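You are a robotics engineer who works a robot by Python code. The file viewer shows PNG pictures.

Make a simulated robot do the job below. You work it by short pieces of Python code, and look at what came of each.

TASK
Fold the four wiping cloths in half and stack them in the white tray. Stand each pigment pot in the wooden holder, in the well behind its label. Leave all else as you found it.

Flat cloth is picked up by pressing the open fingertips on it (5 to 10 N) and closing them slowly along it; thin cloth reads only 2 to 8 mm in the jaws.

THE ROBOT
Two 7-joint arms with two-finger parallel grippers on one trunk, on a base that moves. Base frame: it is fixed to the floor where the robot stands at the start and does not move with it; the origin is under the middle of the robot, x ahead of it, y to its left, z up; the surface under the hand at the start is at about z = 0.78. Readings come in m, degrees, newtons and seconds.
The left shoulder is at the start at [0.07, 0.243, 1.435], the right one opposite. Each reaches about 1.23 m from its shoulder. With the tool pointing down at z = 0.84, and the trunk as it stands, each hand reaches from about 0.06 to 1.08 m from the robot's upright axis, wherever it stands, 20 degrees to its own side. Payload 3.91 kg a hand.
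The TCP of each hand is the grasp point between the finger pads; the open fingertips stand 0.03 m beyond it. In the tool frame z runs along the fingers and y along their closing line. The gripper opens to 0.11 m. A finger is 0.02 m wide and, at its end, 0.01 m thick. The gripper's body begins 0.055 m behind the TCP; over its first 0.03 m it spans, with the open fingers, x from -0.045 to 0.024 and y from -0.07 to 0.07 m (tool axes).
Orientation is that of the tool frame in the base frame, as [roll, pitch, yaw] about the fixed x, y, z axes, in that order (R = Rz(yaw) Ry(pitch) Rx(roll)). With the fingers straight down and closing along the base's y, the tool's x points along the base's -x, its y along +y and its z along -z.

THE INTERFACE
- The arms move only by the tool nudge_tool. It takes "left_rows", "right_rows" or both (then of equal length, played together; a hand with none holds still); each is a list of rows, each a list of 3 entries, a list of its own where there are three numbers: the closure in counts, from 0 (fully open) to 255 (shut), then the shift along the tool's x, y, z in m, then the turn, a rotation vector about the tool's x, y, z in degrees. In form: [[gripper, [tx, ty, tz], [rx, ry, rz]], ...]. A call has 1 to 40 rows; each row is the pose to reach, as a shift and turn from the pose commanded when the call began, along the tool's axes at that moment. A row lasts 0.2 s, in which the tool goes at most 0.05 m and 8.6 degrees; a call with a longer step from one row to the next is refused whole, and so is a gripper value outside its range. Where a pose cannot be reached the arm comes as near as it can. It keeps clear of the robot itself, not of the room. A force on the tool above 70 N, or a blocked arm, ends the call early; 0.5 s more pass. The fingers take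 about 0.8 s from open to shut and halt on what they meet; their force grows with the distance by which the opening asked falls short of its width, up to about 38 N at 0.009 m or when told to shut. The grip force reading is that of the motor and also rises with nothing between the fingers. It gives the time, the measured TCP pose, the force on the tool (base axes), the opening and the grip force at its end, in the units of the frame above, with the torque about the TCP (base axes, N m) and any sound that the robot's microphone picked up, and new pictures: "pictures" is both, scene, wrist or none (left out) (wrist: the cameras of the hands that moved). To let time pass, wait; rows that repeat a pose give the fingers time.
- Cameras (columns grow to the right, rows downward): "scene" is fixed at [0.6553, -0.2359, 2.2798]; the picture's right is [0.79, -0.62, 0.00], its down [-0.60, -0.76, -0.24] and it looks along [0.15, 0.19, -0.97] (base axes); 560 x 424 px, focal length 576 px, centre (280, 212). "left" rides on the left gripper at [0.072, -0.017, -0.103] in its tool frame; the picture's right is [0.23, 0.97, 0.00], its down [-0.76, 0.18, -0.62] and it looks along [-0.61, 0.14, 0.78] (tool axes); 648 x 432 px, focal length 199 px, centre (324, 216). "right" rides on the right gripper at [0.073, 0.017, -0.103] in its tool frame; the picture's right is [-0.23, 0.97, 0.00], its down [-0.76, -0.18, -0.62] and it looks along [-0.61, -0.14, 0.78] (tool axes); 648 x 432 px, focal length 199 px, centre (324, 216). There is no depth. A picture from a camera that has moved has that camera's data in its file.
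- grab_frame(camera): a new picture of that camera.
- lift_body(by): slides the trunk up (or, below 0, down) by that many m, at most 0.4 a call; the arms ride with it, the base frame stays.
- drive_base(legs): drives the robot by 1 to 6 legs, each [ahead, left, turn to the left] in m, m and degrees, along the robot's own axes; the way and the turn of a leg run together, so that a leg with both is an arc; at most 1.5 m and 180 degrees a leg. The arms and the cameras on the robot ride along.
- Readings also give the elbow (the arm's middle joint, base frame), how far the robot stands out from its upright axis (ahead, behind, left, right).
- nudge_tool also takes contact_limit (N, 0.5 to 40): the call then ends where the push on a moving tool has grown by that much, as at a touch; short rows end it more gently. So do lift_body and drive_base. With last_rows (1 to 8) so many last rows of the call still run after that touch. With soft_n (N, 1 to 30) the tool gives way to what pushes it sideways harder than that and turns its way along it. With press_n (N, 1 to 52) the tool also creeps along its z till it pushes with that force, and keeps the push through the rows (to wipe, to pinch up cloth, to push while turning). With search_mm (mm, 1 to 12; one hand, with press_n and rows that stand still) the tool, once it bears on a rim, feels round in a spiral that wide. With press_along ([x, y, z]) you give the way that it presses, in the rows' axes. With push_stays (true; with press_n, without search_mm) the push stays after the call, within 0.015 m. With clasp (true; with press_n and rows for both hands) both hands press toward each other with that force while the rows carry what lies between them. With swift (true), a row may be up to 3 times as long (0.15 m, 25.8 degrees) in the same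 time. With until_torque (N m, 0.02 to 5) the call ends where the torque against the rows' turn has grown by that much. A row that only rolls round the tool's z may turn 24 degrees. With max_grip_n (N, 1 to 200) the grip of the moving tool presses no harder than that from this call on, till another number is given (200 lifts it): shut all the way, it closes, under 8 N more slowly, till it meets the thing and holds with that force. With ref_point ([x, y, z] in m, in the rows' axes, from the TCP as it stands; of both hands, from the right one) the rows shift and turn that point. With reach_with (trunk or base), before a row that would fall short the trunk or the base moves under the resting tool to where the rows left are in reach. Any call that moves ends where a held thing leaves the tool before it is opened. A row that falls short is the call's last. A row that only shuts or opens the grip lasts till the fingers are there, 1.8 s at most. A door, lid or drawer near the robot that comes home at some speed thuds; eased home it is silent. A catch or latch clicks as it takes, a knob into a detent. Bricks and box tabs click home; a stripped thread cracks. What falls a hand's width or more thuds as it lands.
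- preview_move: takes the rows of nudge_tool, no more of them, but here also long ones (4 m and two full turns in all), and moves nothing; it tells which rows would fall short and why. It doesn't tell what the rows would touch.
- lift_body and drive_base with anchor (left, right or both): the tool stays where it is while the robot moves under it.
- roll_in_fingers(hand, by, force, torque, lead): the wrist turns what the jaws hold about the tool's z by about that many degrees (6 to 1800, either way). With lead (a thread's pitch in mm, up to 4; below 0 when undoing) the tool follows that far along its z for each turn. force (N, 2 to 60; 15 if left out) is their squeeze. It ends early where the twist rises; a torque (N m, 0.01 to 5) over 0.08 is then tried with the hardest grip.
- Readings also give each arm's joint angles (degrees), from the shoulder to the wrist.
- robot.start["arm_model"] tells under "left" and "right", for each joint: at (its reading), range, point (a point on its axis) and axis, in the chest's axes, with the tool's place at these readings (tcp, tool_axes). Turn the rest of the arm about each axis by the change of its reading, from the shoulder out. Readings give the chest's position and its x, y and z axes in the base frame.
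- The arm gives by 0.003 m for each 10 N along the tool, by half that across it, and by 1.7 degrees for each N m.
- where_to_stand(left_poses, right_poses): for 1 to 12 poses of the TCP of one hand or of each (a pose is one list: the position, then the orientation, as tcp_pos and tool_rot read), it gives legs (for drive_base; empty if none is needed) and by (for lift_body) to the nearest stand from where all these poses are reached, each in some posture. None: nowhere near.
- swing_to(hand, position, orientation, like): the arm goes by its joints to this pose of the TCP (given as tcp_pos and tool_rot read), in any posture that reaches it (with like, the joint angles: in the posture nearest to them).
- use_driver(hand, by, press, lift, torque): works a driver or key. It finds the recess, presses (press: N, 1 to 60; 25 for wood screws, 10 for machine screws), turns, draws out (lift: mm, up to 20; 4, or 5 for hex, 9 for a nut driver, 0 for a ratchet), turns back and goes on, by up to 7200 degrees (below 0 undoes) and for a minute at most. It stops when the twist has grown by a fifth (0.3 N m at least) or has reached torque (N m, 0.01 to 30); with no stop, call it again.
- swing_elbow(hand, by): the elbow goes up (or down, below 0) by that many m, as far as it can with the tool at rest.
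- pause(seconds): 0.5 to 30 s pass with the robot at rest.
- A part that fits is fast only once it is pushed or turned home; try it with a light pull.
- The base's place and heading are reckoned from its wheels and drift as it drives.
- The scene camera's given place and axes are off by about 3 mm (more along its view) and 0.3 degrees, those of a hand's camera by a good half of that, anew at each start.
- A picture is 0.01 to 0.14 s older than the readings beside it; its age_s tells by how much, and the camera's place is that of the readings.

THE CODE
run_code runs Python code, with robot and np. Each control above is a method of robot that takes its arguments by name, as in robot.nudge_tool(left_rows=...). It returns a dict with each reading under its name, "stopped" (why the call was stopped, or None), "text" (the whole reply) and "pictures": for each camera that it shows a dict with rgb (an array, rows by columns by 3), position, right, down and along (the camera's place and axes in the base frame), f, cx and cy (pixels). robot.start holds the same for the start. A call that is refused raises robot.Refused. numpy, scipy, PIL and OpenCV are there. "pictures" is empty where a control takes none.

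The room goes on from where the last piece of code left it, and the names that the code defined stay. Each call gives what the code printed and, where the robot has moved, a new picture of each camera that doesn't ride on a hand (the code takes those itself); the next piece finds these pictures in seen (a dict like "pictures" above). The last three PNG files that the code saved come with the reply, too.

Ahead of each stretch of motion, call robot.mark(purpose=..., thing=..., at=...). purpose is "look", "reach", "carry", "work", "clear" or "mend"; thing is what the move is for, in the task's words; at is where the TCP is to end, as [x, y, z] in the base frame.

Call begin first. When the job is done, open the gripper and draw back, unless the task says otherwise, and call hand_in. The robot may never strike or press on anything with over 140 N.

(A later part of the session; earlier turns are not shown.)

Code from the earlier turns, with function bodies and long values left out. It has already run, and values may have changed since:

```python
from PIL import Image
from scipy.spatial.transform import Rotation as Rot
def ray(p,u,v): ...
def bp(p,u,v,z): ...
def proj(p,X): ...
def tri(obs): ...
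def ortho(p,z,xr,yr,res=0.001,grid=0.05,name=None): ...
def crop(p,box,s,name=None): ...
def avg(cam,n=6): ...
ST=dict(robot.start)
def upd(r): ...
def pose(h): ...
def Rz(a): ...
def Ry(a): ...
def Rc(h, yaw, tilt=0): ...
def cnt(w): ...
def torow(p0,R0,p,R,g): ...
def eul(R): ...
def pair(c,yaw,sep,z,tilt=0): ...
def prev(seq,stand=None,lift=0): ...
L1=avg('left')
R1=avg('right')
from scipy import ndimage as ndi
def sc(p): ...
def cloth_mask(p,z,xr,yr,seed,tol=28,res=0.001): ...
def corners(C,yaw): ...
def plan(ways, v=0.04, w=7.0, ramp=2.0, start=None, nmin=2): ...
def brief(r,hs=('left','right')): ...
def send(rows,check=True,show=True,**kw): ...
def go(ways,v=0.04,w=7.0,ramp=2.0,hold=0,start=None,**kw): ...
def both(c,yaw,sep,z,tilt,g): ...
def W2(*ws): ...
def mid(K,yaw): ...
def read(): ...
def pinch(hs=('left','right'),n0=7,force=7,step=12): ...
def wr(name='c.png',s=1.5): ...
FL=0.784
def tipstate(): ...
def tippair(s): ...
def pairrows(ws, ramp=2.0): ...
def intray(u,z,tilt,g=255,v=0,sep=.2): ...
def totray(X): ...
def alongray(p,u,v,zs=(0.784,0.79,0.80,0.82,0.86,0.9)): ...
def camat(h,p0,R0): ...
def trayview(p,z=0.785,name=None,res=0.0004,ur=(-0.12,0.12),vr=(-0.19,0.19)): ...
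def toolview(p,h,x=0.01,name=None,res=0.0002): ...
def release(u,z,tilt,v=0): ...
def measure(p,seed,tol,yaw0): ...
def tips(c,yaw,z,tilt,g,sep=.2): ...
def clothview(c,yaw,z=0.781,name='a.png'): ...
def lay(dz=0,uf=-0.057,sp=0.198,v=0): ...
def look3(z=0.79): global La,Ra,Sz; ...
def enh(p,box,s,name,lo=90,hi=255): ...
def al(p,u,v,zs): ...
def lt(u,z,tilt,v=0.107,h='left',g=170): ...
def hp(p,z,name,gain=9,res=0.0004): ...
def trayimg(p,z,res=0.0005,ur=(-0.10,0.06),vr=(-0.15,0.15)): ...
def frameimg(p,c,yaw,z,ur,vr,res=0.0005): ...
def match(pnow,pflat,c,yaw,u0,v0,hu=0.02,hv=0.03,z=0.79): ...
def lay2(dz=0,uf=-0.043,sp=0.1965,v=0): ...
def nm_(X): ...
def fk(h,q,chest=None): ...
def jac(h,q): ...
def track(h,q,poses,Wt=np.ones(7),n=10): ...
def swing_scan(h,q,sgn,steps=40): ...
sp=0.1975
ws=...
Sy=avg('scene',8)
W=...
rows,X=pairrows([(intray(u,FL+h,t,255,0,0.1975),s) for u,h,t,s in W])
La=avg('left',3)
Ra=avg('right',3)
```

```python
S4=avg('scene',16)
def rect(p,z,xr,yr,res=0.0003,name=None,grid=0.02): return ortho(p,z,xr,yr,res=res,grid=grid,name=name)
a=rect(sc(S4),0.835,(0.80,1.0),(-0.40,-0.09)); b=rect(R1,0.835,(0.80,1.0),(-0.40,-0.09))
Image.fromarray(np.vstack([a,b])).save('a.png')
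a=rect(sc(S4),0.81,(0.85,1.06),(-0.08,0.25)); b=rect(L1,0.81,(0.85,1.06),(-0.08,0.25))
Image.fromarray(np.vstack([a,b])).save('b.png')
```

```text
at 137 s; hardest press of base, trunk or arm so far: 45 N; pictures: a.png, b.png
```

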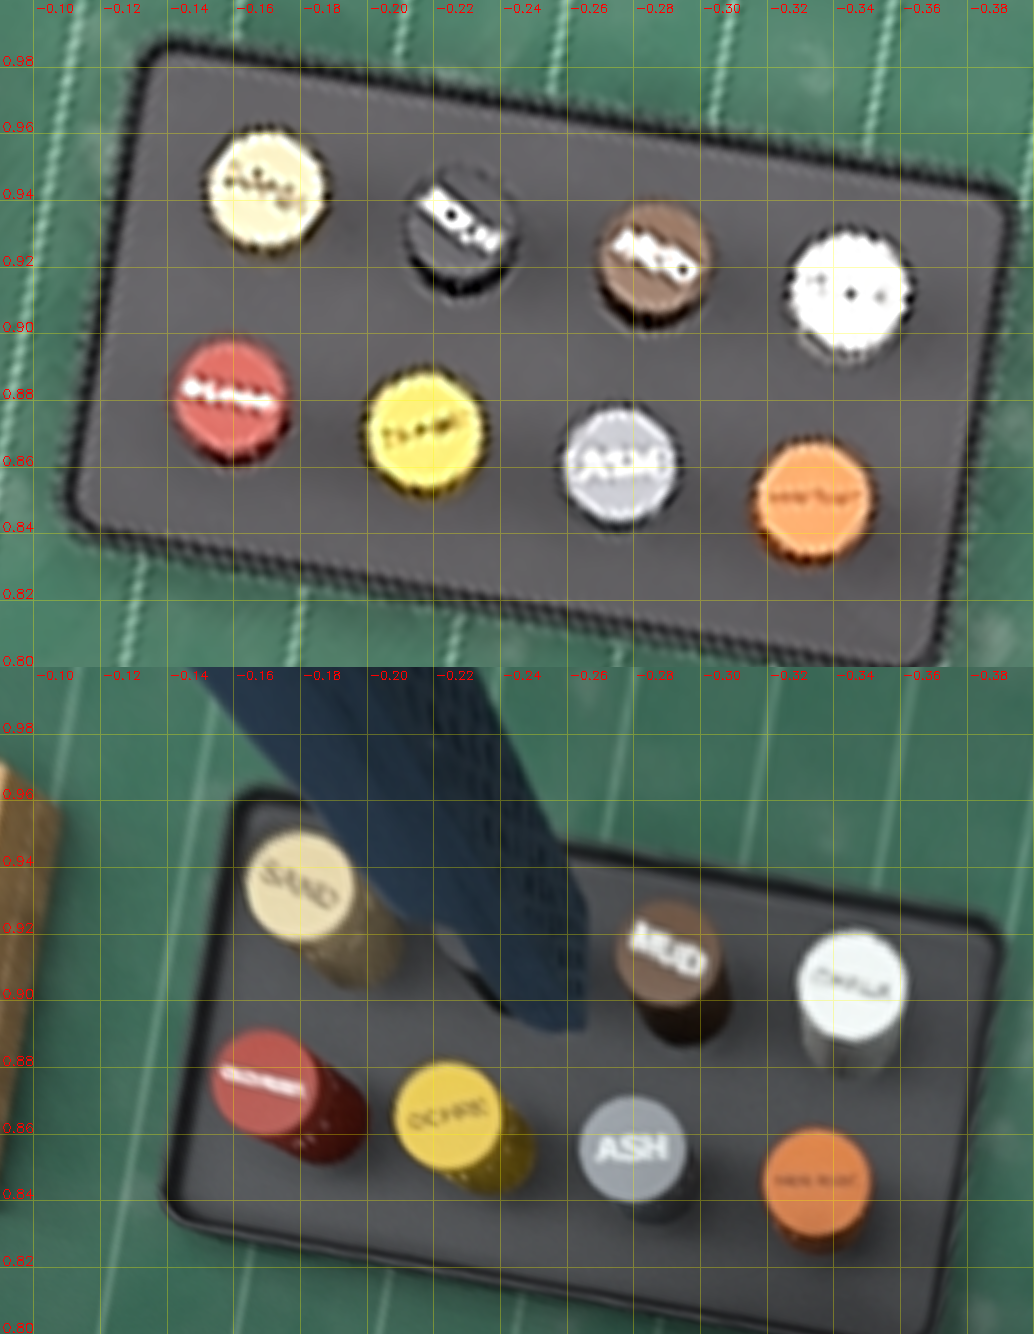

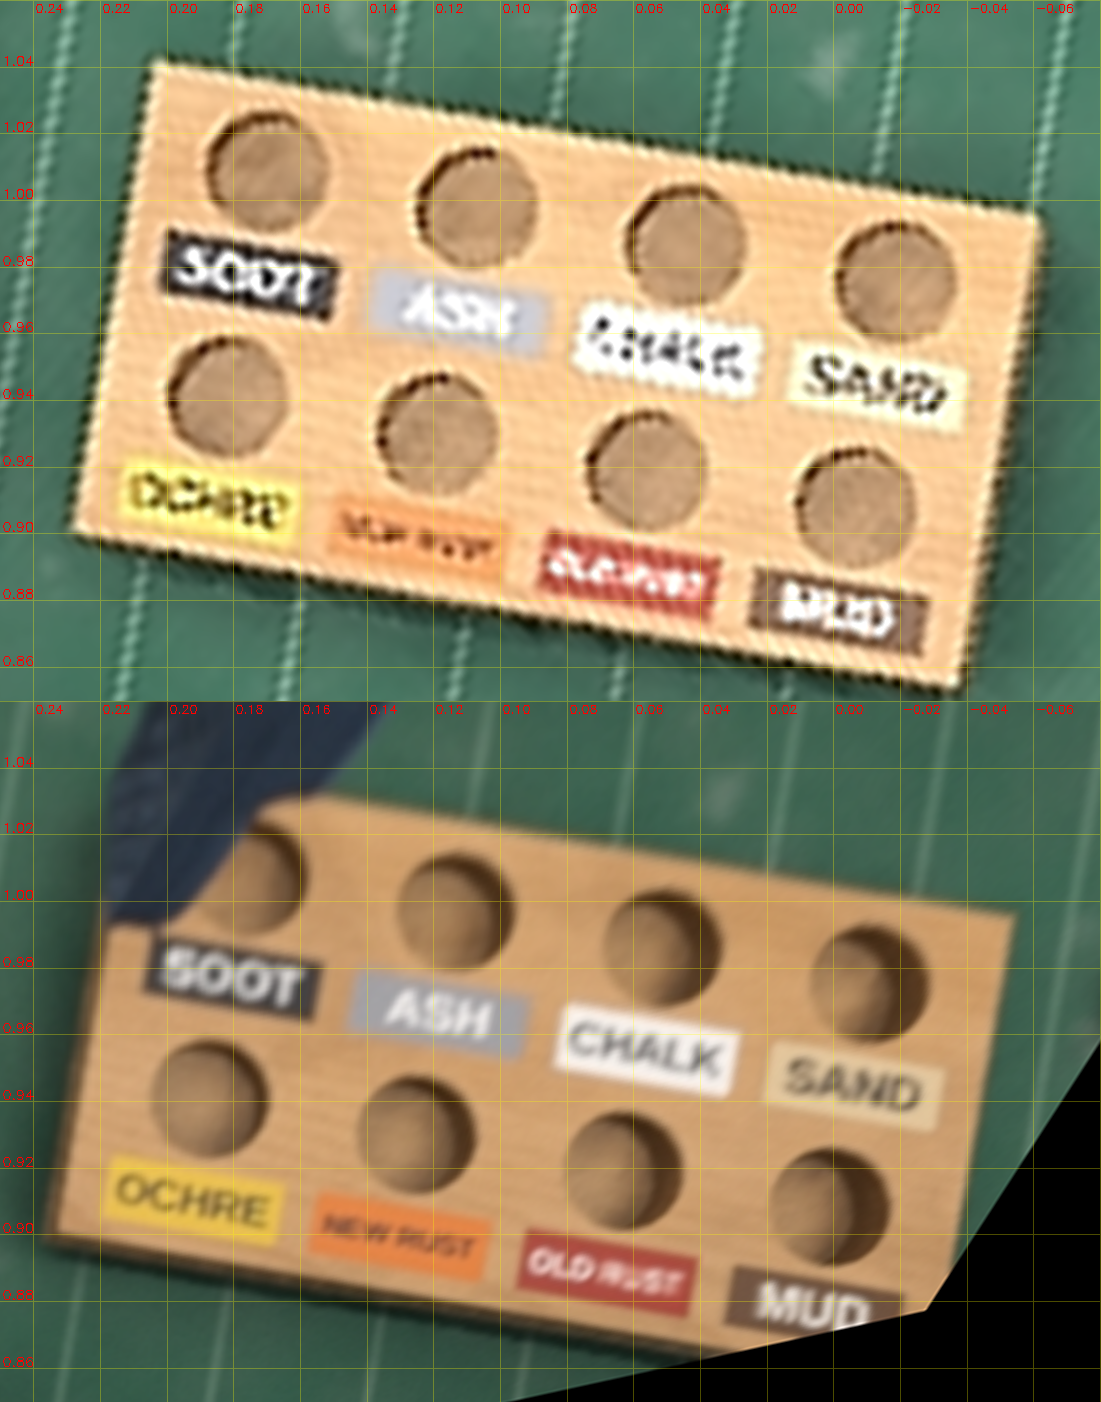

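```python
RP_=Rc('right',-10,0); gP=cnt(0.048)
robot.mark(purpose='reach',thing='OCHRE pigment pot',at=[0.871,-0.217,0.836])
ways={'right':[((0.93,0.24,0.915),Rc('right',-3,17),gP),((0.95,0.135,0.895),RP_,gP)],
      'left':[((0.84,0.53,0.945),Rc('left',0,25),80),((0.78,0.51,0.97),Rc('left',0,12),0)]}
r=go(ways,v=0.035,w=6)
V1=avg('right',8)
rect(V1,0.805,(0.86,1.06),(0.0,0.25),res=0.00025,name='a.png'); crop(V1,(100,0,548,260),2,'b.png');
```

```text
t 139.3 stopped None
  right [0.9496, 0.1356, 0.8962] [-179.8, -0.4, -99.9] F [0.3, 0.1, -0.1] w 0.0462 gf 0.1 q [30.3, 1.5, -27.5, 80.3, 14.8, -106.1, -53.1] elb [0.501, -0.081, 0.985]
  left [0.78, 0.5107, 0.9692] [168.0, -0.1, 90.0] F [-0.2, -0.3, -0.7] w 0.1099 gf 0.0 q [26.3, 59.0, -45.5, 118.0, 49.3, -82.3, -41.9] elb [0.37, 0.853, 1.177]
   ["left joints allow a turn about the tool's z of: [140.0, -280.0]", "right joints allow a turn about the tool's z of: [70.0, -140.0]", 'hardest press of base, trunk or arm so far: 45 N', 'stops so far: 2']
at 139 s; hardest press of base, trunk or arm so far: 45 N; pictures: scene, a.png, b.png
```

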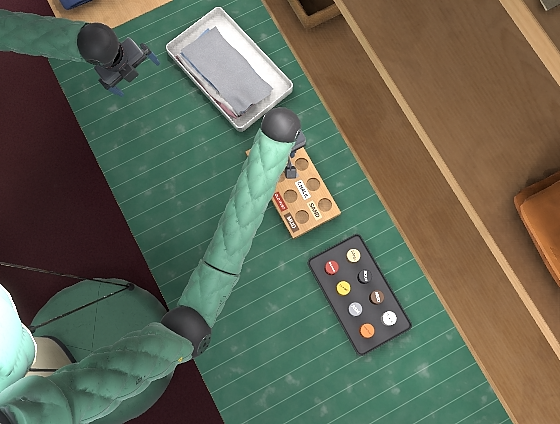

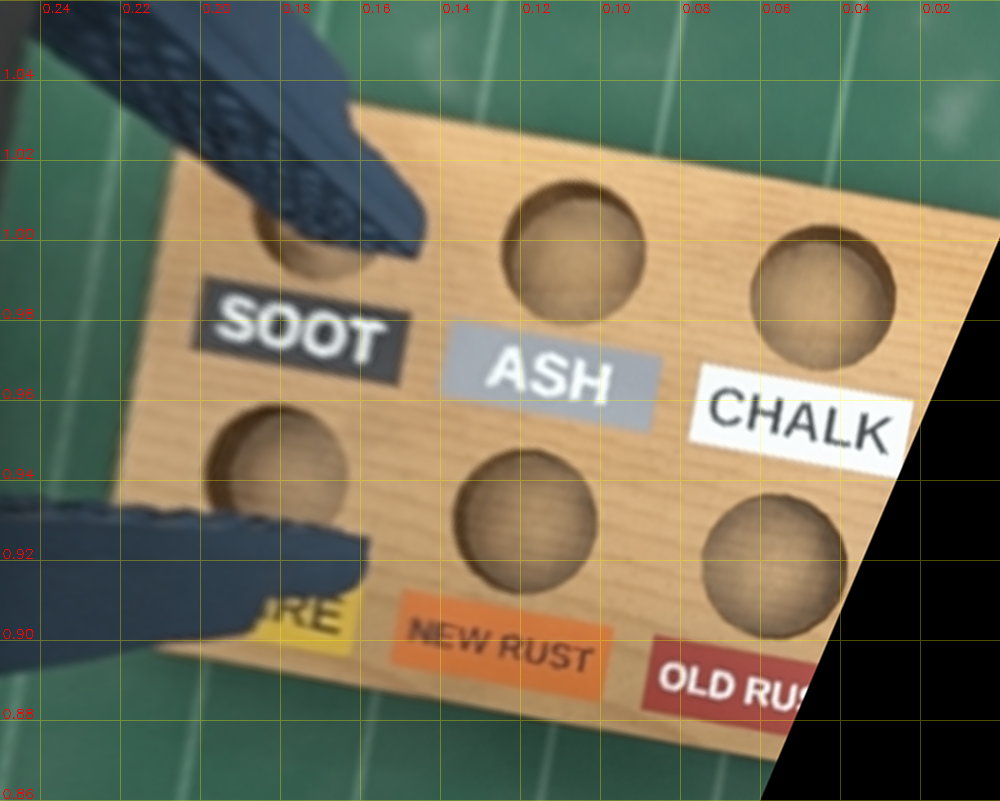

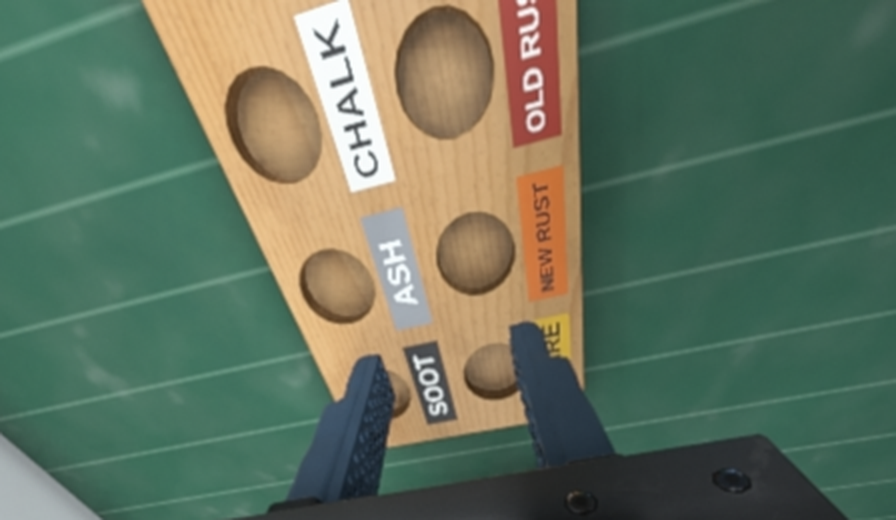

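```python
from scipy.optimize import least_squares
def samp(p,X):
    uv=proj(p,X); img=p['rgb'].astype(np.float32)
    out=np.stack([ndi.map_coordinates(img[...,k],[uv[...,1]-.5,uv[...,0]-.5],order=3,mode='nearest') for k in range(3)],-1)
    ok=(uv[...,0]>1)&(uv[...,0]<img.shape[1]-1)&(uv[...,1]>1)&(uv[...,1]<img.shape[0]-1)
    return out,ok
def edgepts(p,c,z,r0,dr=0.003,n=90):
    th=np.linspace(0,2*np.pi,n,endpoint=False); rr=np.arange(r0-dr,r0+dr,0.0001)
    Xs=np.stack([c[0]+np.outer(np.cos(th),rr),c[1]+np.outer(np.sin(th),rr),np.full((n,len(rr)),z)],-1)
    I,ok=samp(p,Xs); g=np.linalg.norm(ndi.gaussian_filter1d(I,2.5,axis=1,order=1),axis=2); k=g[:,3:-3].argmax(1)+3
    s=g[np.arange(n),k]; good=ok.all(1)&(s>0.35)&(k>3)&(k<len(rr)-4)
    return Xs[np.arange(n),k][good]
def fitc(p,c,z,r0,fixr=False,its=3,dr=0.004):
    c=np.array(c[:2],float); r=r0
    for it in range(its):
        E=edgepts(p,c,z,r,dr if it==0 else 0.0018)
        f=lambda a:np.linalg.norm(E[:,:2]-a[:2],axis=1)-(r0 if fixr else a[2])
        s=least_squares(f,np.r_[c,r],loss='cauchy',f_scale=0.0003); c=s.x[:2]; r=r0 if fixr else s.x[2]
    return c,r,int((np.abs(s.fun)<0.0005).sum())
POT={}
for nme,c in dict(SAND=(0.9435,-0.170),SOOT=(0.933,-0.2285),MUD=(0.922,-0.2865),CHALK=(0.912,-0.3445),OLD=(0.881,-0.159),OCHRE=(0.871,-0.2175),ASH=(0.860,-0.2755),NEW=(0.850,-0.334)).items():
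    cc,rr,nn=fitc(sc(S4),np.array(c)+[0.002,0],0.821,0.017); POT[nme]=cc; print(nme,cc,round(rr,4),nn)
WELL={}
for nme,c in dict(SOOT=(1.008,0.169),ASH=(0.9968,0.1065),CHALK=(0.9856,0.0442),SAND=(0.9745,-0.018),OCHRE=(0.9408,0.181),NEW=(0.9295,0.1186),OLD=(0.9185,0.0563),MUD=(0.9073,-0.006)).items():
    WELL[nme]=np.array(c)
    if nme in('ASH','CHALK','NEW','OLD','OCHRE'): print(nme,fitc(V1,c,0.805,0.018))
c=POT['OCHRE']
r=go({'right':[((0.885,-0.15,0.893),RP_,gP),((c[0],c[1],0.872),RP_,gP)]},v=0.04)
V2=avg('right',8)
rect(V2,0.821,(0.82,0.98),(-0.32,-0.12),res=0.0002,name='a.png'); crop(V2,(100,0,548,260),2,'b.png');
for nme in('OCHRE','ASH','SOOT','MUD'): print(nme,fitc(V2,POT[nme],0.821,0.017))
```

```text
SAND [ 0.9461 -0.169 ] 0.0171 85
SOOT [ 0.9344 -0.2281] 0.0154 49
MUD [ 0.9252 -0.2871] 0.0164 74
CHALK [ 0.9151 -0.3457] 0.0174 73
OLD [ 0.8833 -0.1582] 0.0164 54
OCHRE [ 0.873  -0.2171] 0.0171 73
ASH [ 0.8626 -0.2761] 0.0168 85
NEW [ 0.8523 -0.3349] 0.0168 81
ASH (array([0.9968, 0.1067]), np.float64(0.018139817862970132), 90)
CHALK (array([0.9856, 0.0444]), np.float64(0.018250298362123493), 90)
OCHRE (array([0.9409, 0.181 ]), np.float64(0.017987040559815492), 66)
NEW (array([0.9297, 0.1188]), np.float64(0.018183202892641737), 90)
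OLD (array([0.9184, 0.0565]), np.float64(0.01826541458839388), 82)
t 142.5 stopped None
  right [0.8705, -0.2172, 0.8711] [180.0, 0.2, -100.3] F [0.2, -0.1, 0.0] w 0.0462 gf 0.2 q [17.2, 24.4, -11.7, 92.8, 27.7, -104.1, -68.3] elb [0.378, -0.299, 0.973]
   ["right joints allow a turn about the tool's z of: [160.0, -120.0]", 'hardest press of base, trunk or arm so far: 45 N', 'stops so far: 2']
OCHRE (array([ 0.8713, -0.2195]), np.float64(0.01647706786061014), 90)
ASH (array([ 0.8609, -0.2772]), np.float64(0.016478906100861612), 90)
SOOT (array([ 0.9328, -0.2309]), np.float64(0.016280027614094496), 78)
MUD (array([ 0.9222, -0.2882]), np.float64(0.01614970012275142), 90)
at 143 s; hardest press of base, trunk or arm so far: 45 N; pictures: scene, a.png, b.png
```

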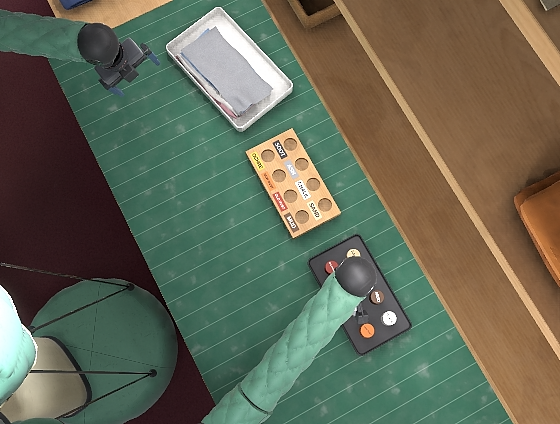

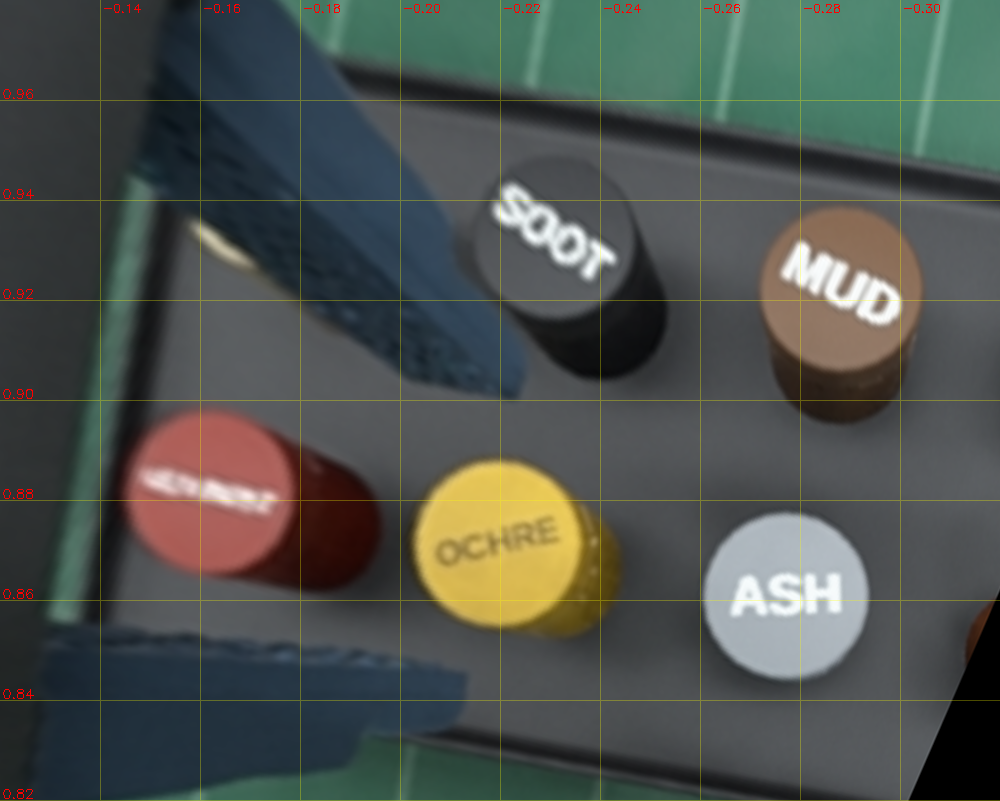

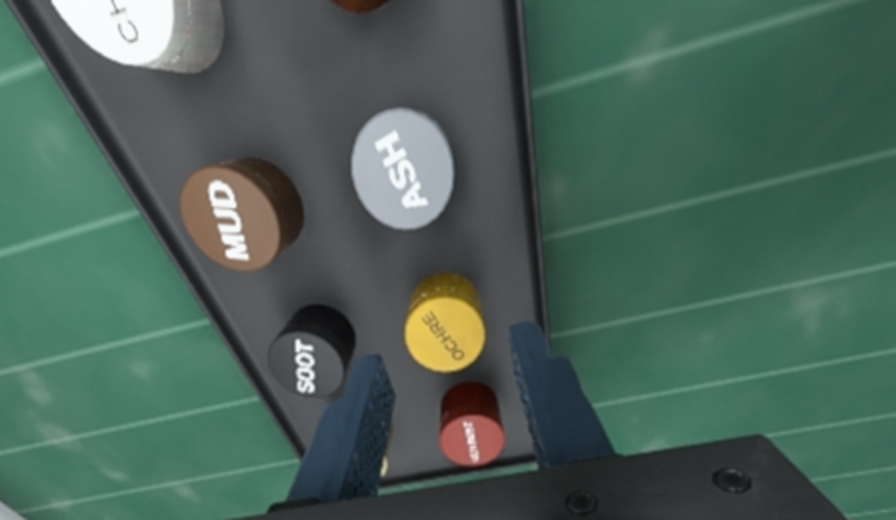

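```python
def reproj(p,c,z0,z1):
    C=p['position']; return (C+(np.r_[c[:2],z0]-C)*(z1-C[2])/(z0-C[2]))[:2]
def sim2(A,B):
    a=A-A.mean(0); b=B-B.mean(0); za=a[:,0]+1j*a[:,1]; zb=b[:,0]+1j*b[:,1]; k=(zb*za.conj()).sum()/(abs(za)**2).sum(); return abs(k),np.degrees(np.angle(k)),B.mean(0)-A.mean(0)
Ss=sc(S4)
for view,nm,names in((V2,'V2',('OCHRE','ASH','MUD','OLD')),(R1,'R1',('OCHRE','ASH','MUD','OLD','CHALK','NEW','SAND'))):
    B0=[fitc(view,POT[n]+[-0.001,-0.001],0.821,0.0167) for n in names]
    for z in(0.821,0.819,0.817):
        A=np.array([reproj(Ss,POT[n],0.821,z) for n in names]); B=np.array([reproj(view,b[0],0.821,z) for b in B0])
        print(nm,z,sim2(A,B),np.mean([b[1] for b in B0])*(view['position'][2]-z)/(view['position'][2]-0.821))
WS={n:fitc(Ss,WELL[n]+[0.001,0],0.805,0.018) for n in WELL}; print(WS)
for view,nm,names in((V1,'V1',('ASH','CHALK','NEW','OLD','OCHRE')),(L1,'L1',('ASH','CHALK','NEW','OLD','OCHRE','SAND','MUD')),(R1,'R1',('CHALK','SAND','MUD'))):
    B0=[fitc(view,WELL[n],0.805,0.018) for n in names]
    for z in(0.806,0.805,0.804,0.803):
        A=np.array([reproj(Ss,WS[n][0],0.805,z) for n in names]); B=np.array([reproj(view,b[0],0.805,z) for b in B0])
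        print(nm,z,sim2(A,B),np.mean([b[1] for b in B0])*(view['position'][2]-z)/(view['position'][2]-0.805))
```

```text
V2 0.821 (np.float64(0.9777606380507737), np.float64(-0.17861966390110992), array([-0.002 , -0.0021])) 0.01636129354747123
V2 0.819 (np.float64(0.9891440838343322), np.float64(-0.17861966390106435), array([-0.0018, -0.0015])) 0.016574470010630466
V2 0.817 (np.float64(1.0004964017923947), np.float64(-0.17861966390111164), array([-0.0016, -0.0008])) 0.016787646473789698
R1 0.821 (np.float64(0.9882271861562404), np.float64(-0.29226626752383605), array([-0.0028, -0.0009])) 0.01675890963293841
R1 0.819 (np.float64(0.994054069364644), np.float64(-0.2922662675238441), array([-0.0023, -0.0002])) 0.016880836949292998
R1 0.817 (np.float64(0.9998650190668716), np.float64(-0.29226626752383716), array([-0.0017,  0.0004])) 0.01700276426564759
{'SOOT': (array([1.0096, 0.1712]), np.float64(0.018640704855850836), 81), 'ASH': (array([0.9986, 0.1081]), np.float64(0.018495915818501255), 70), 'CHALK': (array([0.9874, 0.0452]), np.float64(0.018518099251279733), 72), 'SAND': (array([ 0.9765, -0.0179]), np.float64(0.01852026647188655), 73), 'OCHRE': (array([0.9419, 0.1832]), np.float64(0.01843593178453908), 71), 'NEW': (array([0.9306, 0.1201]), np.float64(0.018494537644818922), 71), 'OLD': (array([0.9195, 0.0568]), np.float64(0.018431376981676018), 83), 'MUD': (array([ 0.9084, -0.0058]), np.float64(0.018608856561946736), 80)}
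V1 0.806 (np.float64(0.9837068440933237), np.float64(-0.2297733482946043), array([-0.0013, -0.0011])) 0.0180721433076017
V1 0.805 (np.float64(0.9880992255930576), np.float64(-0.2297733482946065), array([-0.0013, -0.0012])) 0.018165154853188946
V1 0.804 (np.float64(0.9924856545497641), np.float64(-0.22977334829460416), array([-0.0013, -0.0013])) 0.018258166398776192
V1 0.803 (np.float64(0.9968661430555544), np.float64(-0.2297733482946014), array([-0.0014, -0.0013])) 0.018351177944363434
L1 0.806 (np.float64(0.997976851024219), np.float64(0.07191093129289597), array([0.0004, 0.0031])) 0.018005273155842366
L1 0.805 (np.float64(1.0006322735980735), np.float64(0.07191093129288584), array([0.0005, 0.0021])) 0.018065431101568535
L1 0.804 (np.float64(1.0032840975507409), np.float64(0.07191093129287263), array([0.0006, 0.0012])) 0.018125589047294704
L1 0.803 (np.float64(1.0059323301925305), np.float64(0.07191093129289741), array([0.0008, 0.0002])) 0.018185746993020873
R1 0.806 (np.float64(0.9874715218218366), np.float64(-0.24177686837975923), array([-0.0023, -0.0037])) 0.017874172775378266
R1 0.805 (np.float64(0.990205897962793), np.float64(-0.24177686837978069), array([-0.0019, -0.0027])) 0.017935829114720723
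R1 0.804 (np.float64(0.9929365684849096), np.float64(-0.24177686837977772), array([-0.0015, -0.0016])) 0.01799748545406318
R1 0.803 (np.float64(0.9956635409158562), np.float64(-0.24177686837982482), array([-0.001 , -0.0006])) 0.018059141793405637
at 143 s; hardest press of base, trunk or arm so far: 45 N; pictures: none, as the robot has not moved
```

```python
ZP=0.817; ZH=0.8028
eN=Rz(-10).apply([1,0,0]); eM=Rz(-10).apply([0,1,0]); COR=0.0007*eM-0.0008*eN
def rc(p):
    q=dict(p); q['position']=p['position']+COR; return q
# well grid from the close view + scene pattern
names=('ASH','CHALK','NEW','OLD','OCHRE'); idx=dict(SOOT=(1,3),ASH=(1,2),CHALK=(1,1),SAND=(1,0),OCHRE=(0,3),NEW=(0,2),OLD=(0,1),MUD=(0,0))
B=np.array([fitc(rc(V1),WELL[n],ZH,0.0183)[0] for n in names]); A=np.array([[1,*idx[n]] for n in names],float)
K=np.linalg.lstsq(A,B,rcond=None)[0]; print(K,np.linalg.norm(K[1:],axis=1),(A@K-B)*1000)
WG={n:np.array([1,*idx[n]])@K for n in idx}; print(WG)
POT2={n:reproj(Ss,POT[n],0.821,ZP)+[-0.0016,-0.0008]+COR[:2] for n in POT}
c,rr,nn=fitc(rc(V2),POT2['OCHRE'],ZP,0.0168); print(c,rr,nn,POT2['OCHRE'])
ZG=0.8335
robot.mark(purpose='reach',thing='OCHRE pigment pot',at=[float(c[0]),float(c[1]),ZG])
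r=go({'right':[((c[0],c[1],0.853),RP_,gP),((c[0],c[1],ZG),RP_,gP)]},v=0.016)
V3=avg('right',4); print(fitc(rc(V3),c,ZP,0.0168))
r=send({'right':[[255,[0,0,0],[0,0,0]]]},check=False,max_grip_n=20)
V4=avg('right',6); print(fitc(rc(V4),c,ZP,0.0168))
crop(V4,(200,80,448,260),4,'a.png'); rect(rc(V4),ZP,(0.83,0.91),(-0.26,-0.18),res=0.0001,name='b.png',grid=0.01);
```

```text
[[ 0.9064 -0.0058]
 [ 0.0679 -0.0122]
 [ 0.0114  0.063 ]] [0.069 0.064] [[ 0.0342 -0.0489]
 [-0.0342  0.0489]
 [-0.003  -0.0282]
 [ 0.0186 -0.0103]
 [-0.0156  0.0386]]
{'SOOT': array([1.0084, 0.1709]), 'ASH': array([0.997 , 0.1079]), 'CHALK': array([0.9856, 0.045 ]), 'SAND': array([ 0.9743, -0.018 ]), 'OCHRE': array([0.9405, 0.1831]), 'NEW': array([0.9291, 0.1202]), 'OLD': array([0.9178, 0.0572]), 'MUD': array([ 0.9064, -0.0058])}
[ 0.8714 -0.217 ] 0.01690612008263158 90 [ 0.8713 -0.217 ]
t 143.8 stopped None
  right [0.872, -0.2167, 0.8331] [179.9, 0.2, -99.8] F [0.3, 0.0, -0.1] w 0.0462 gf 0.0 q [16.7, 24.1, -12.8, 89.4, 27.1, -100.2, -69.3] elb [0.374, -0.295, 0.969]
   ["right joints allow a turn about the tool's z of: [160.0, -120.0]", 'hardest press of base, trunk or arm so far: 45 N', 'stops so far: 2']
(array([ 0.8714, -0.2168]), np.float64(0.01686250932886549), 90)
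t 145.0 stopped None
  right [0.8722, -0.217, 0.833] [179.7, -0.1, -99.8] F [0.0, 0.0, 0.3] w 0.0329 gf 18.2 q [16.8, 24.1, -13.0, 89.3, 27.0, -100.4, -69.3] elb [0.375, -0.296, 0.97]
   ["right joints allow a turn about the tool's z of: [160.0, -120.0]", 'hardest press of base, trunk or arm so far: 45 N', 'stops so far: 2']
(array([ 0.8712, -0.2171]), np.float64(0.016815275219985177), 89)
at 145 s; hardest press of base, trunk or arm so far: 45 N; pictures: scene, a.png, b.png
```

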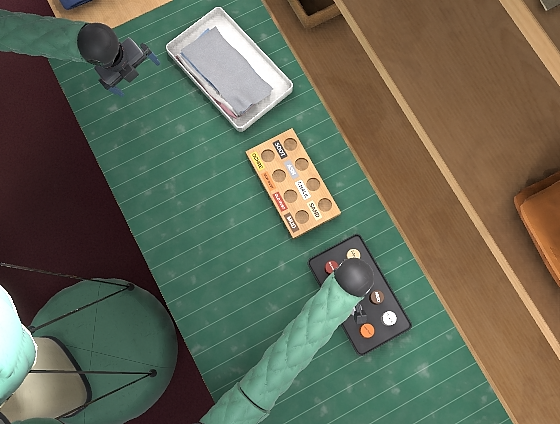

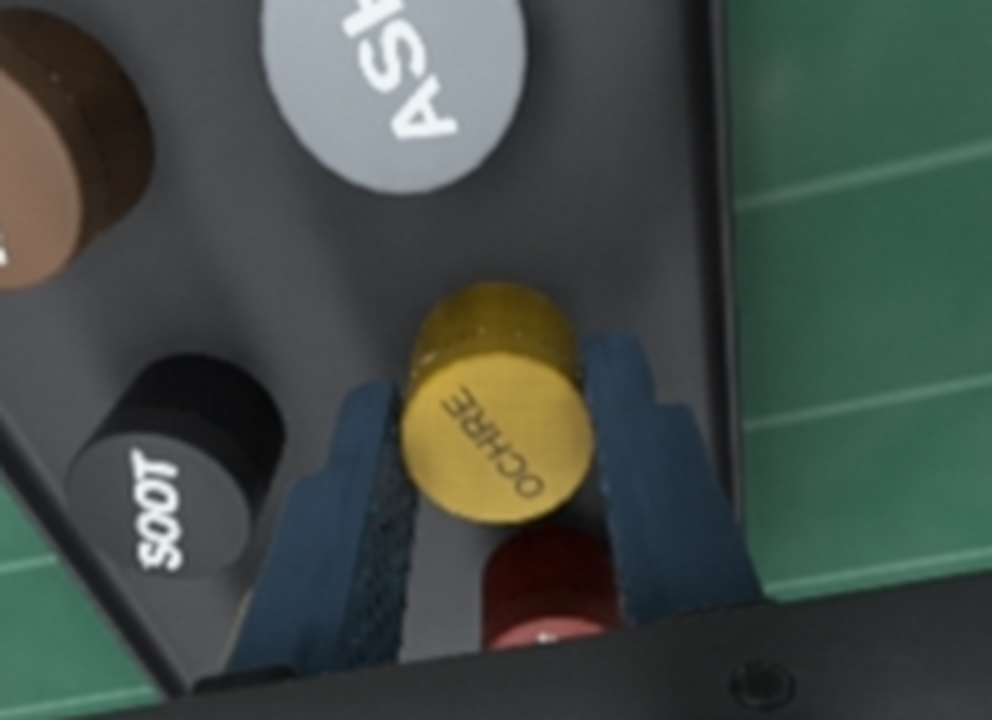

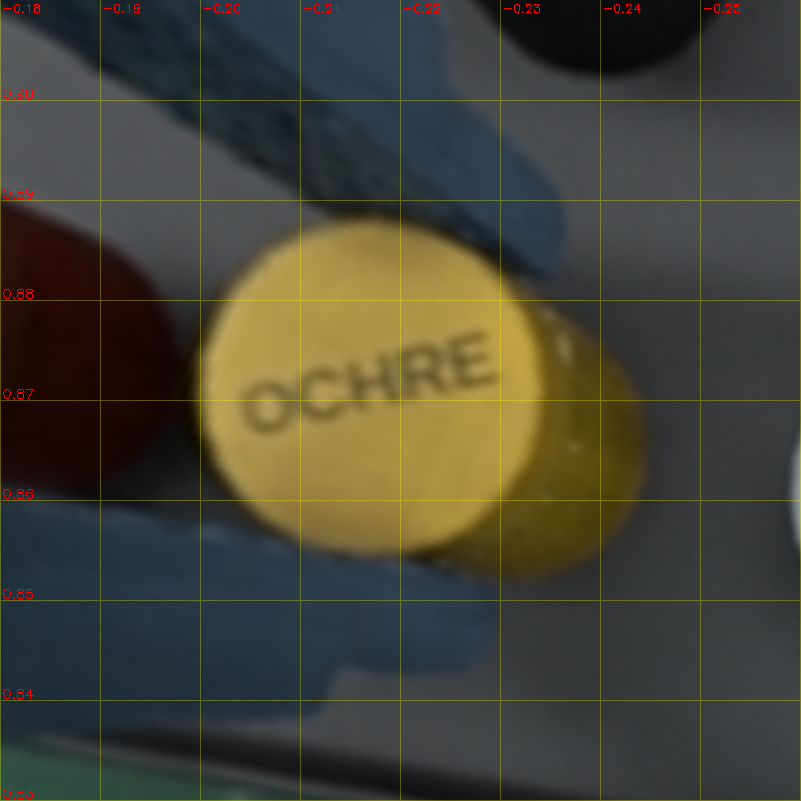

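```python
CMD=list(pose('right')); NC=[1]
def rgo(ways,hold=0,v=0.04,w=7,ramp=2.0,**kw):
    rows,ab=plan({'right':ways},v,w,ramp,start={'right':tuple(CMD)})
    rows['right']+=[rows['right'][-1]]*hold
    r=send(rows,show=False,**kw); pm,Rm=pose('right')
    if r['stopped']:
        CMD[0]=pm; CMD[1]=CMD[1]
    else:
        pt,Rt=np.array(ways[-1][0],float),ways[-1][1]; NC[0]+=1; k=max(1/NC[0],0.3)
        CMD[0]=pt+k*(pm-pt); CMD[1]=Rt*Rot.from_rotvec(k*(Rt.inv()*Rm).as_rotvec())
    print('t',r['t'],'stop',r['stopped'],'tcp',pm,'err mm',((pm-ways[-1][0])*1000).round(1),'rot',r['right_tool_rot'],'F',r['right_ft_force'],'w',r['right_width'],'elb m',nm_(r['right_elbow'])[1].round(2),'j6',r['right_joint angles'][5],[l for l in r['text'].split('\n') if 'sound' in l or 'leant' in l or 'heard' in l])
    return r
def inhand(c):
    pm,Rm=pose('right'); return Rm.inv().apply(np.r_[c,0.783]-pm)
def bottom(b):
    pm,Rm=pose('right'); return pm+Rm.apply(b)
bt=inhand(fitc(rc(V4),c,ZP,0.0168)[0]); print(bt)
def carry(n,bt):
    p0,_=pose('right'); tg=np.r_[WG[n],ZH+0.008]-RP_.apply(bt); d=tg-p0; d[2]=0; u=d/np.linalg.norm(d); L=np.linalg.norm(d)
    robot.mark(purpose='carry',thing=NAME[n]+' pigment pot to its well',at=[float(tg[0]),float(tg[1]),float(tg[2]-0.021)])
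    W=[(p0+[0,0,0.036],RP_,255),(np.r_[(p0+u*0.03)[:2],0.889],RP_,255),(np.r_[(tg-u*0.03)[:2],0.891],RP_,255),(np.r_[tg[:2],0.876],RP_,255),(tg,RP_,255)]
    return rgo(W,v=0.036,ramp=2.5)
NAME=dict(OCHRE='OCHRE',SOOT='SOOT',NEW='NEW RUST',ASH='ASH',OLD='OLD RUST',CHALK='CHALK',MUD='MUD',SAND='SAND')
r=carry('OCHRE',bt)
V5=avg('right',6)
print('bottom',bottom(bt),'well',WG['OCHRE'])
for n in('NEW','ASH','SOOT'): print(n,(fitc(rc(V5),WG[n],ZH,0.0183)[0]-WG[n])*1000)
pm,Rm=pose('right'); top=pm+Rm.apply(bt-[0,0,ZP-0.783]); print('pot top seen',(fitc(rc(V5),top,top[2],0.0168)[0]-top[:2])*1000)
crop(V5,(200,60,448,260),4,'a.png');
```

```text
[0.0002 0.0007 0.05  ]
t 148.7 stop None tcp [0.9414 0.183  0.8607] err mm [ 0.2 -0.2 -0.1] rot [180.0, 0.1, -100.1] F [0.2, -0.1, -0.5] w 0.0329 elb m 0.03 j6 -102.3 []
bottom [0.9407 0.183  0.8107] well [0.9405 0.1831]
NEW [-0.2666 -0.1202]
ASH [-0.24  -0.157]
SOOT [-0.4002 -0.1216]
pot top seen [-0.1126  0.0335]
at 149 s; hardest press of base, trunk or arm so far: 45 N; pictures: scene, a.png
```

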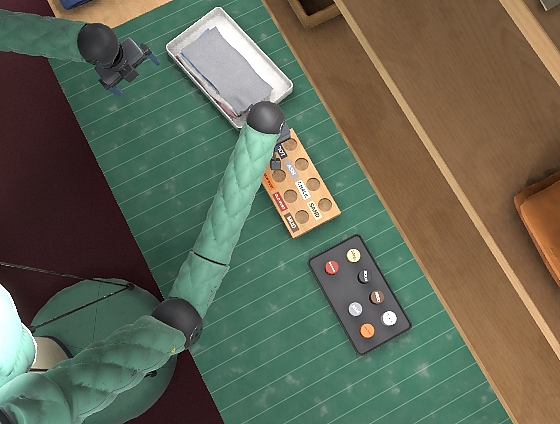

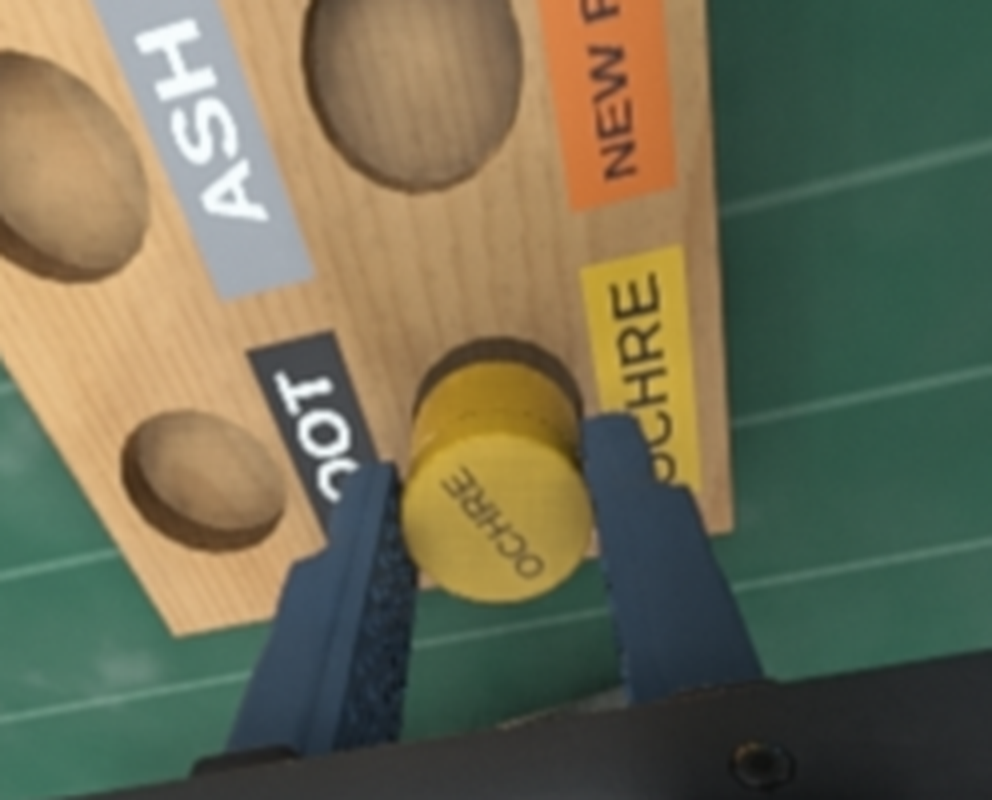

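```python
def insert(n,bt,corr=np.zeros(2),depth=0.7865):
    b=bottom(bt); d=np.r_[WG[n]+corr-b[:2],0]; pm,Rm=pose('right')
    if np.linalg.norm(d)<0.0003: d=d*0
    dz=b[2]-depth; zs=[0.002,0.005]+list(np.arange(0.009,dz,0.004))+[dz]
    rows={'right':[torow(pm,Rm,pm+d*(0.7 if i==0 else 1)-[0,0,z],Rm,255) for i,z in enumerate(zs)]}
    r=send(rows,show=False,contact_limit=3)
    CMD[0]=CMD[0]+(pose('right')[0]-pm)
    print('insert',n,'t',r['t'],r['stopped'],'bottom',bottom(bt),'F',r['right_ft_force'],'tq',r['right_torque'],'w',r['right_width'])
    return r
r=insert('OCHRE',bt,np.array([-0.0002,-0.0001]))
V6=avg('right',3); crop(V6,(200,60,448,260),4,'a.png');
```

```text
insert OCHRE t 150.7 stopped in row 7 (right hand): the force on the tool changed by as much as was asked; the commanded pose now lies on the row's line, as far along as the tool got bottom [0.9409 0.1826 0.791 ] F [0.0, 0.1, -0.5] tq [-0.02, 0.01, 0.0] w 0.0329
at 151 s; hardest press of base, trunk or arm so far: 45 N; pictures: scene, a.png
```

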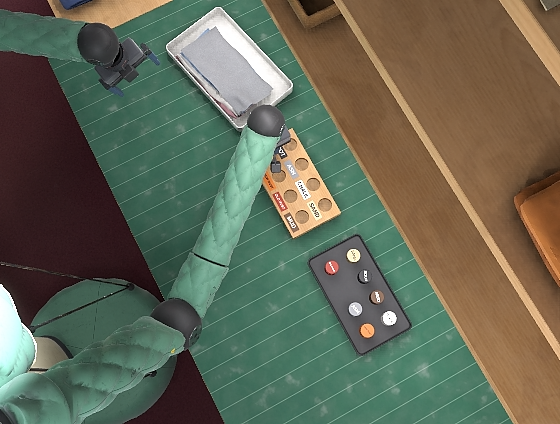

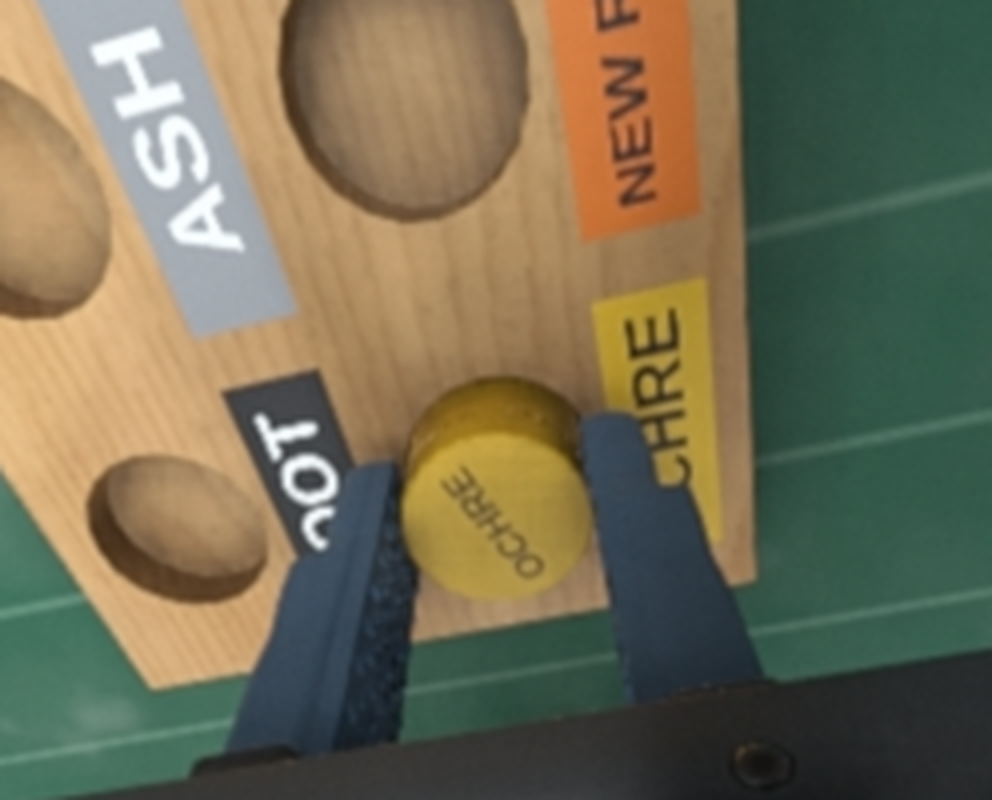

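```python
def letgo(n):
    robot.mark(purpose='clear',thing=NAME[n]+' pigment pot',at=ST['right_tcp_pos'])
    return send({'right':[[gP,[0,0,0],[0,0,0]]]},check=False,show=False)
def fetch(n):
    c=POT2[n]; p0,_=pose('right'); tg=np.r_[c,0.860]; d=tg-p0; d[2]=0; u=d/np.linalg.norm(d)
    robot.mark(purpose='reach',thing=NAME[n]+' pigment pot',at=[float(c[0]),float(c[1]),ZG])
    r=rgo([(CMD[0]+[0,0,0.026],RP_,gP),(np.r_[(p0+u*0.03)[:2],0.882],RP_,gP),(np.r_[(tg-u*0.03)[:2],0.880],RP_,gP),(tg,RP_,gP)],v=0.04,ramp=2.5)
    assert not r['stopped']
    V=avg('right',4); c2,rr,nn=fitc(rc(V),c,ZP,0.0168); print('pot',n,c2,'moved mm',((c2-c)*1000).round(1),round(rr,4),nn)
    assert np.linalg.norm(c2-c)<0.003 and nn>45
    pm,Rm=pose('right'); tg=np.r_[c2,ZG]+0.0006*eN
    r=rgo([(tg+[0,0,0.012]+(CMD[0]-pm),RP_,gP),(tg+(CMD[0]-pm),RP_,gP)],v=0.016)
    assert not r['stopped']
    r=send({'right':[[255,[0,0,0],[0,0,0]]]},check=False,show=False,max_grip_n=20)
    V=avg('right',4); c3,rr,nn=fitc(rc(V),c2,ZP,0.0168); b=inhand(c3); print('grip',r['right_width'],r['right_grip_force'],'F',r['right_ft_force'],'bt',b,round(rr,4),nn)
    assert 0.030<r['right_width']<0.036
    return b,V
def check(n,bt,refs):
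    V=avg('right',5); es=[]
    for k in refs:
        try:
            c,rr,nn=fitc(rc(V),WG[k],ZH,0.0183); print(' ',k,((c-WG[k])*1000).round(2),round(rr,4),nn)
            if nn>50 and abs(rr-0.0183)<0.0005: es.append(c-WG[k])
        except Exception as e: print(k,'n/a')
    pm,Rm=pose('right'); top=pm+Rm.apply(bt-[0,0,ZP-0.783]); e=fitc(rc(V),top,top[2],0.0168)[0]-top[:2]
    print('  pot top seen',(e*1000).round(2),'bottom-well',((bottom(bt)[:2]-WG[n])*1000).round(2))
    return (np.mean(es,0) if es else np.zeros(2)),V
letgo('OCHRE')
bt,Vg=fetch('SOOT')
r=carry('SOOT',bt)
corr,V=check('SOOT',bt,('ASH','NEW'))
crop(Vg,(200,60,448,260),3,'a.png');crop(V,(200,60,448,260),3,'b.png');
```

```text
t 155.0 stop None tcp [ 0.932  -0.2275  0.8613] err mm [-1.   0.5  1.3] rot [180.0, 0.0, -100.1] F [0.2, -0.2, 0.2] w 0.0479 elb m -0.21 j6 -100.6 []
pot SOOT [ 0.9347 -0.2284] moved mm [ 1.8 -0.3] 0.0166 78
t 156.1 stop None tcp [ 0.9353 -0.229   0.8327] err mm [-0.6 -0.2  0.1] rot [179.9, 0.0, -100.2] F [0.1, 0.0, 0.0] w 0.0479 elb m -0.21 j6 -97.9 []
grip 0.0329 18.7 F [0.1, 0.0, 0.0] bt [-0.0003  0.0007  0.0497] 0.0166 68
t 161.0 stop None tcp [1.009  0.1704 0.8603] err mm [-0.  -0.  -0.2] rot [179.9, 0.1, -100.2] F [0.5, 0.1, -0.7] w 0.0329 elb m 0.05 j6 -97.9 []
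  ASH [-0.17  0.23] 0.0184 90
  NEW [-0.22  0.19] 0.0184 90
  pot top seen [-0.24  0.07] bottom-well [-0.11  0.07]
at 161 s; hardest press of base, trunk or arm so far: 45 N; pictures: scene, a.png, b.png
```

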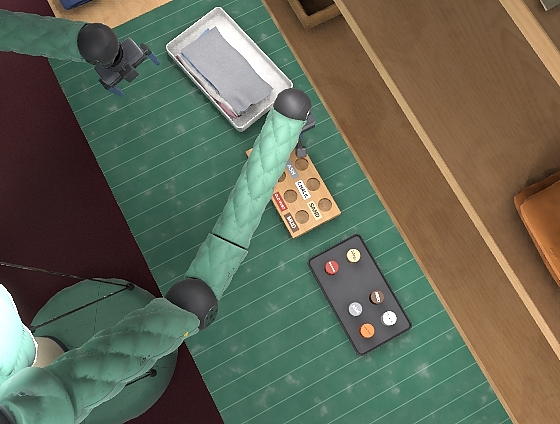

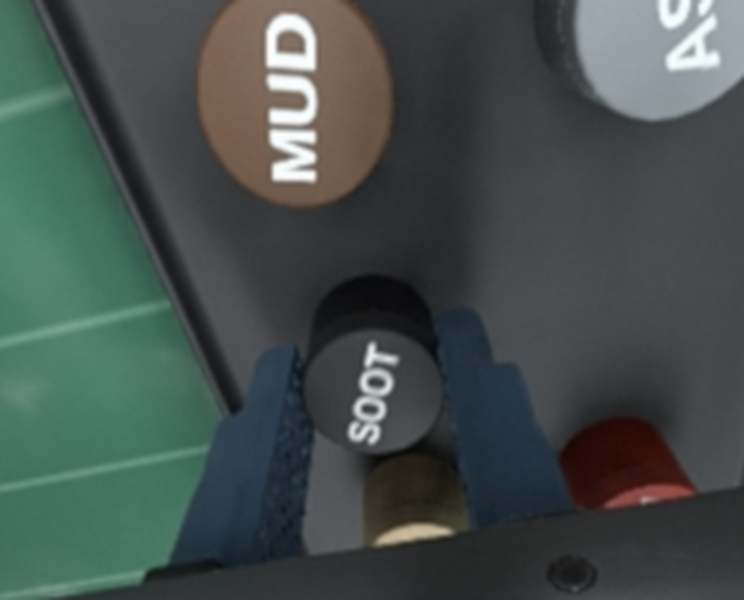

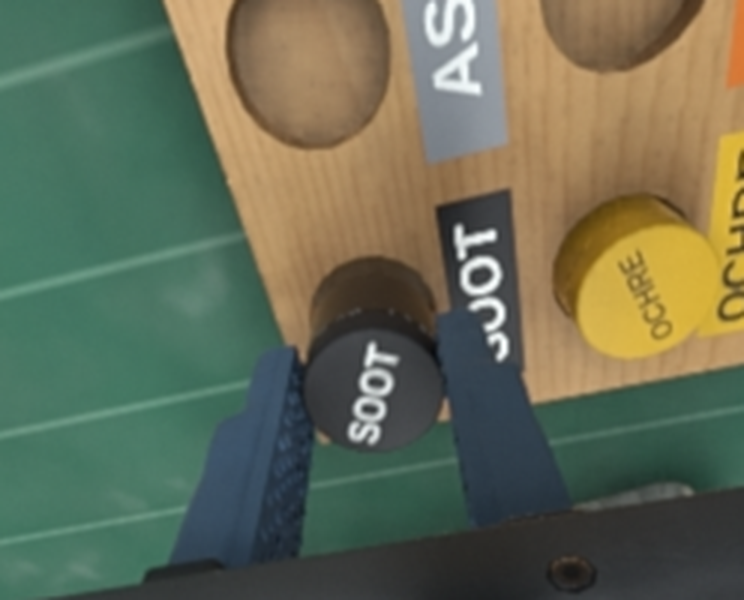

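```python
def seat(n,bt,corr):
    r=insert(n,bt,corr,depth=0.788); z=bottom(bt)[2]
    assert z<0.7935, 'not seated'
    letgo(n)
seat('SOOT',bt,corr)
bt,Vg=fetch('NEW')
crop(Vg,(280,140,370,230),9,'a.png').rotate(90).save('a.png')
```

```text
insert SOOT t 163.0 stopped in row 7 (right hand): the force on the tool changed by as much as was asked; the commanded pose now lies on the row's line, as far along as the tool got bottom [1.0083 0.1712 0.7908] F [0.0, 0.0, -0.6] tq [0.0, 0.0, 0.0] w 0.0329
t 167.4 stop None tcp [ 0.8501 -0.3357  0.8604] err mm [-0.4 -0.6  0.4] rot [180.0, 0.1, -100.1] F [0.1, 0.1, -0.1] w 0.0479 elb m -0.3 j6 -99.8 []
pot NEW [ 0.8504 -0.3349] moved mm [-0.1  0.3] 0.0168 90
t 168.6 stop None tcp [ 0.8514 -0.3348  0.8327] err mm [ 0.1 -0.2 -0.5] rot [180.0, 0.0, -100.1] F [0.0, -0.1, 0.1] w 0.0479 elb m -0.29 j6 -97.1 []
grip 0.0325 18.2 F [0.1, -0.2, 0.7] bt [0.     0.001  0.0504] 0.0167 86
at 170 s; hardest press of base, trunk or arm so far: 45 N; pictures: scene, a.png
```

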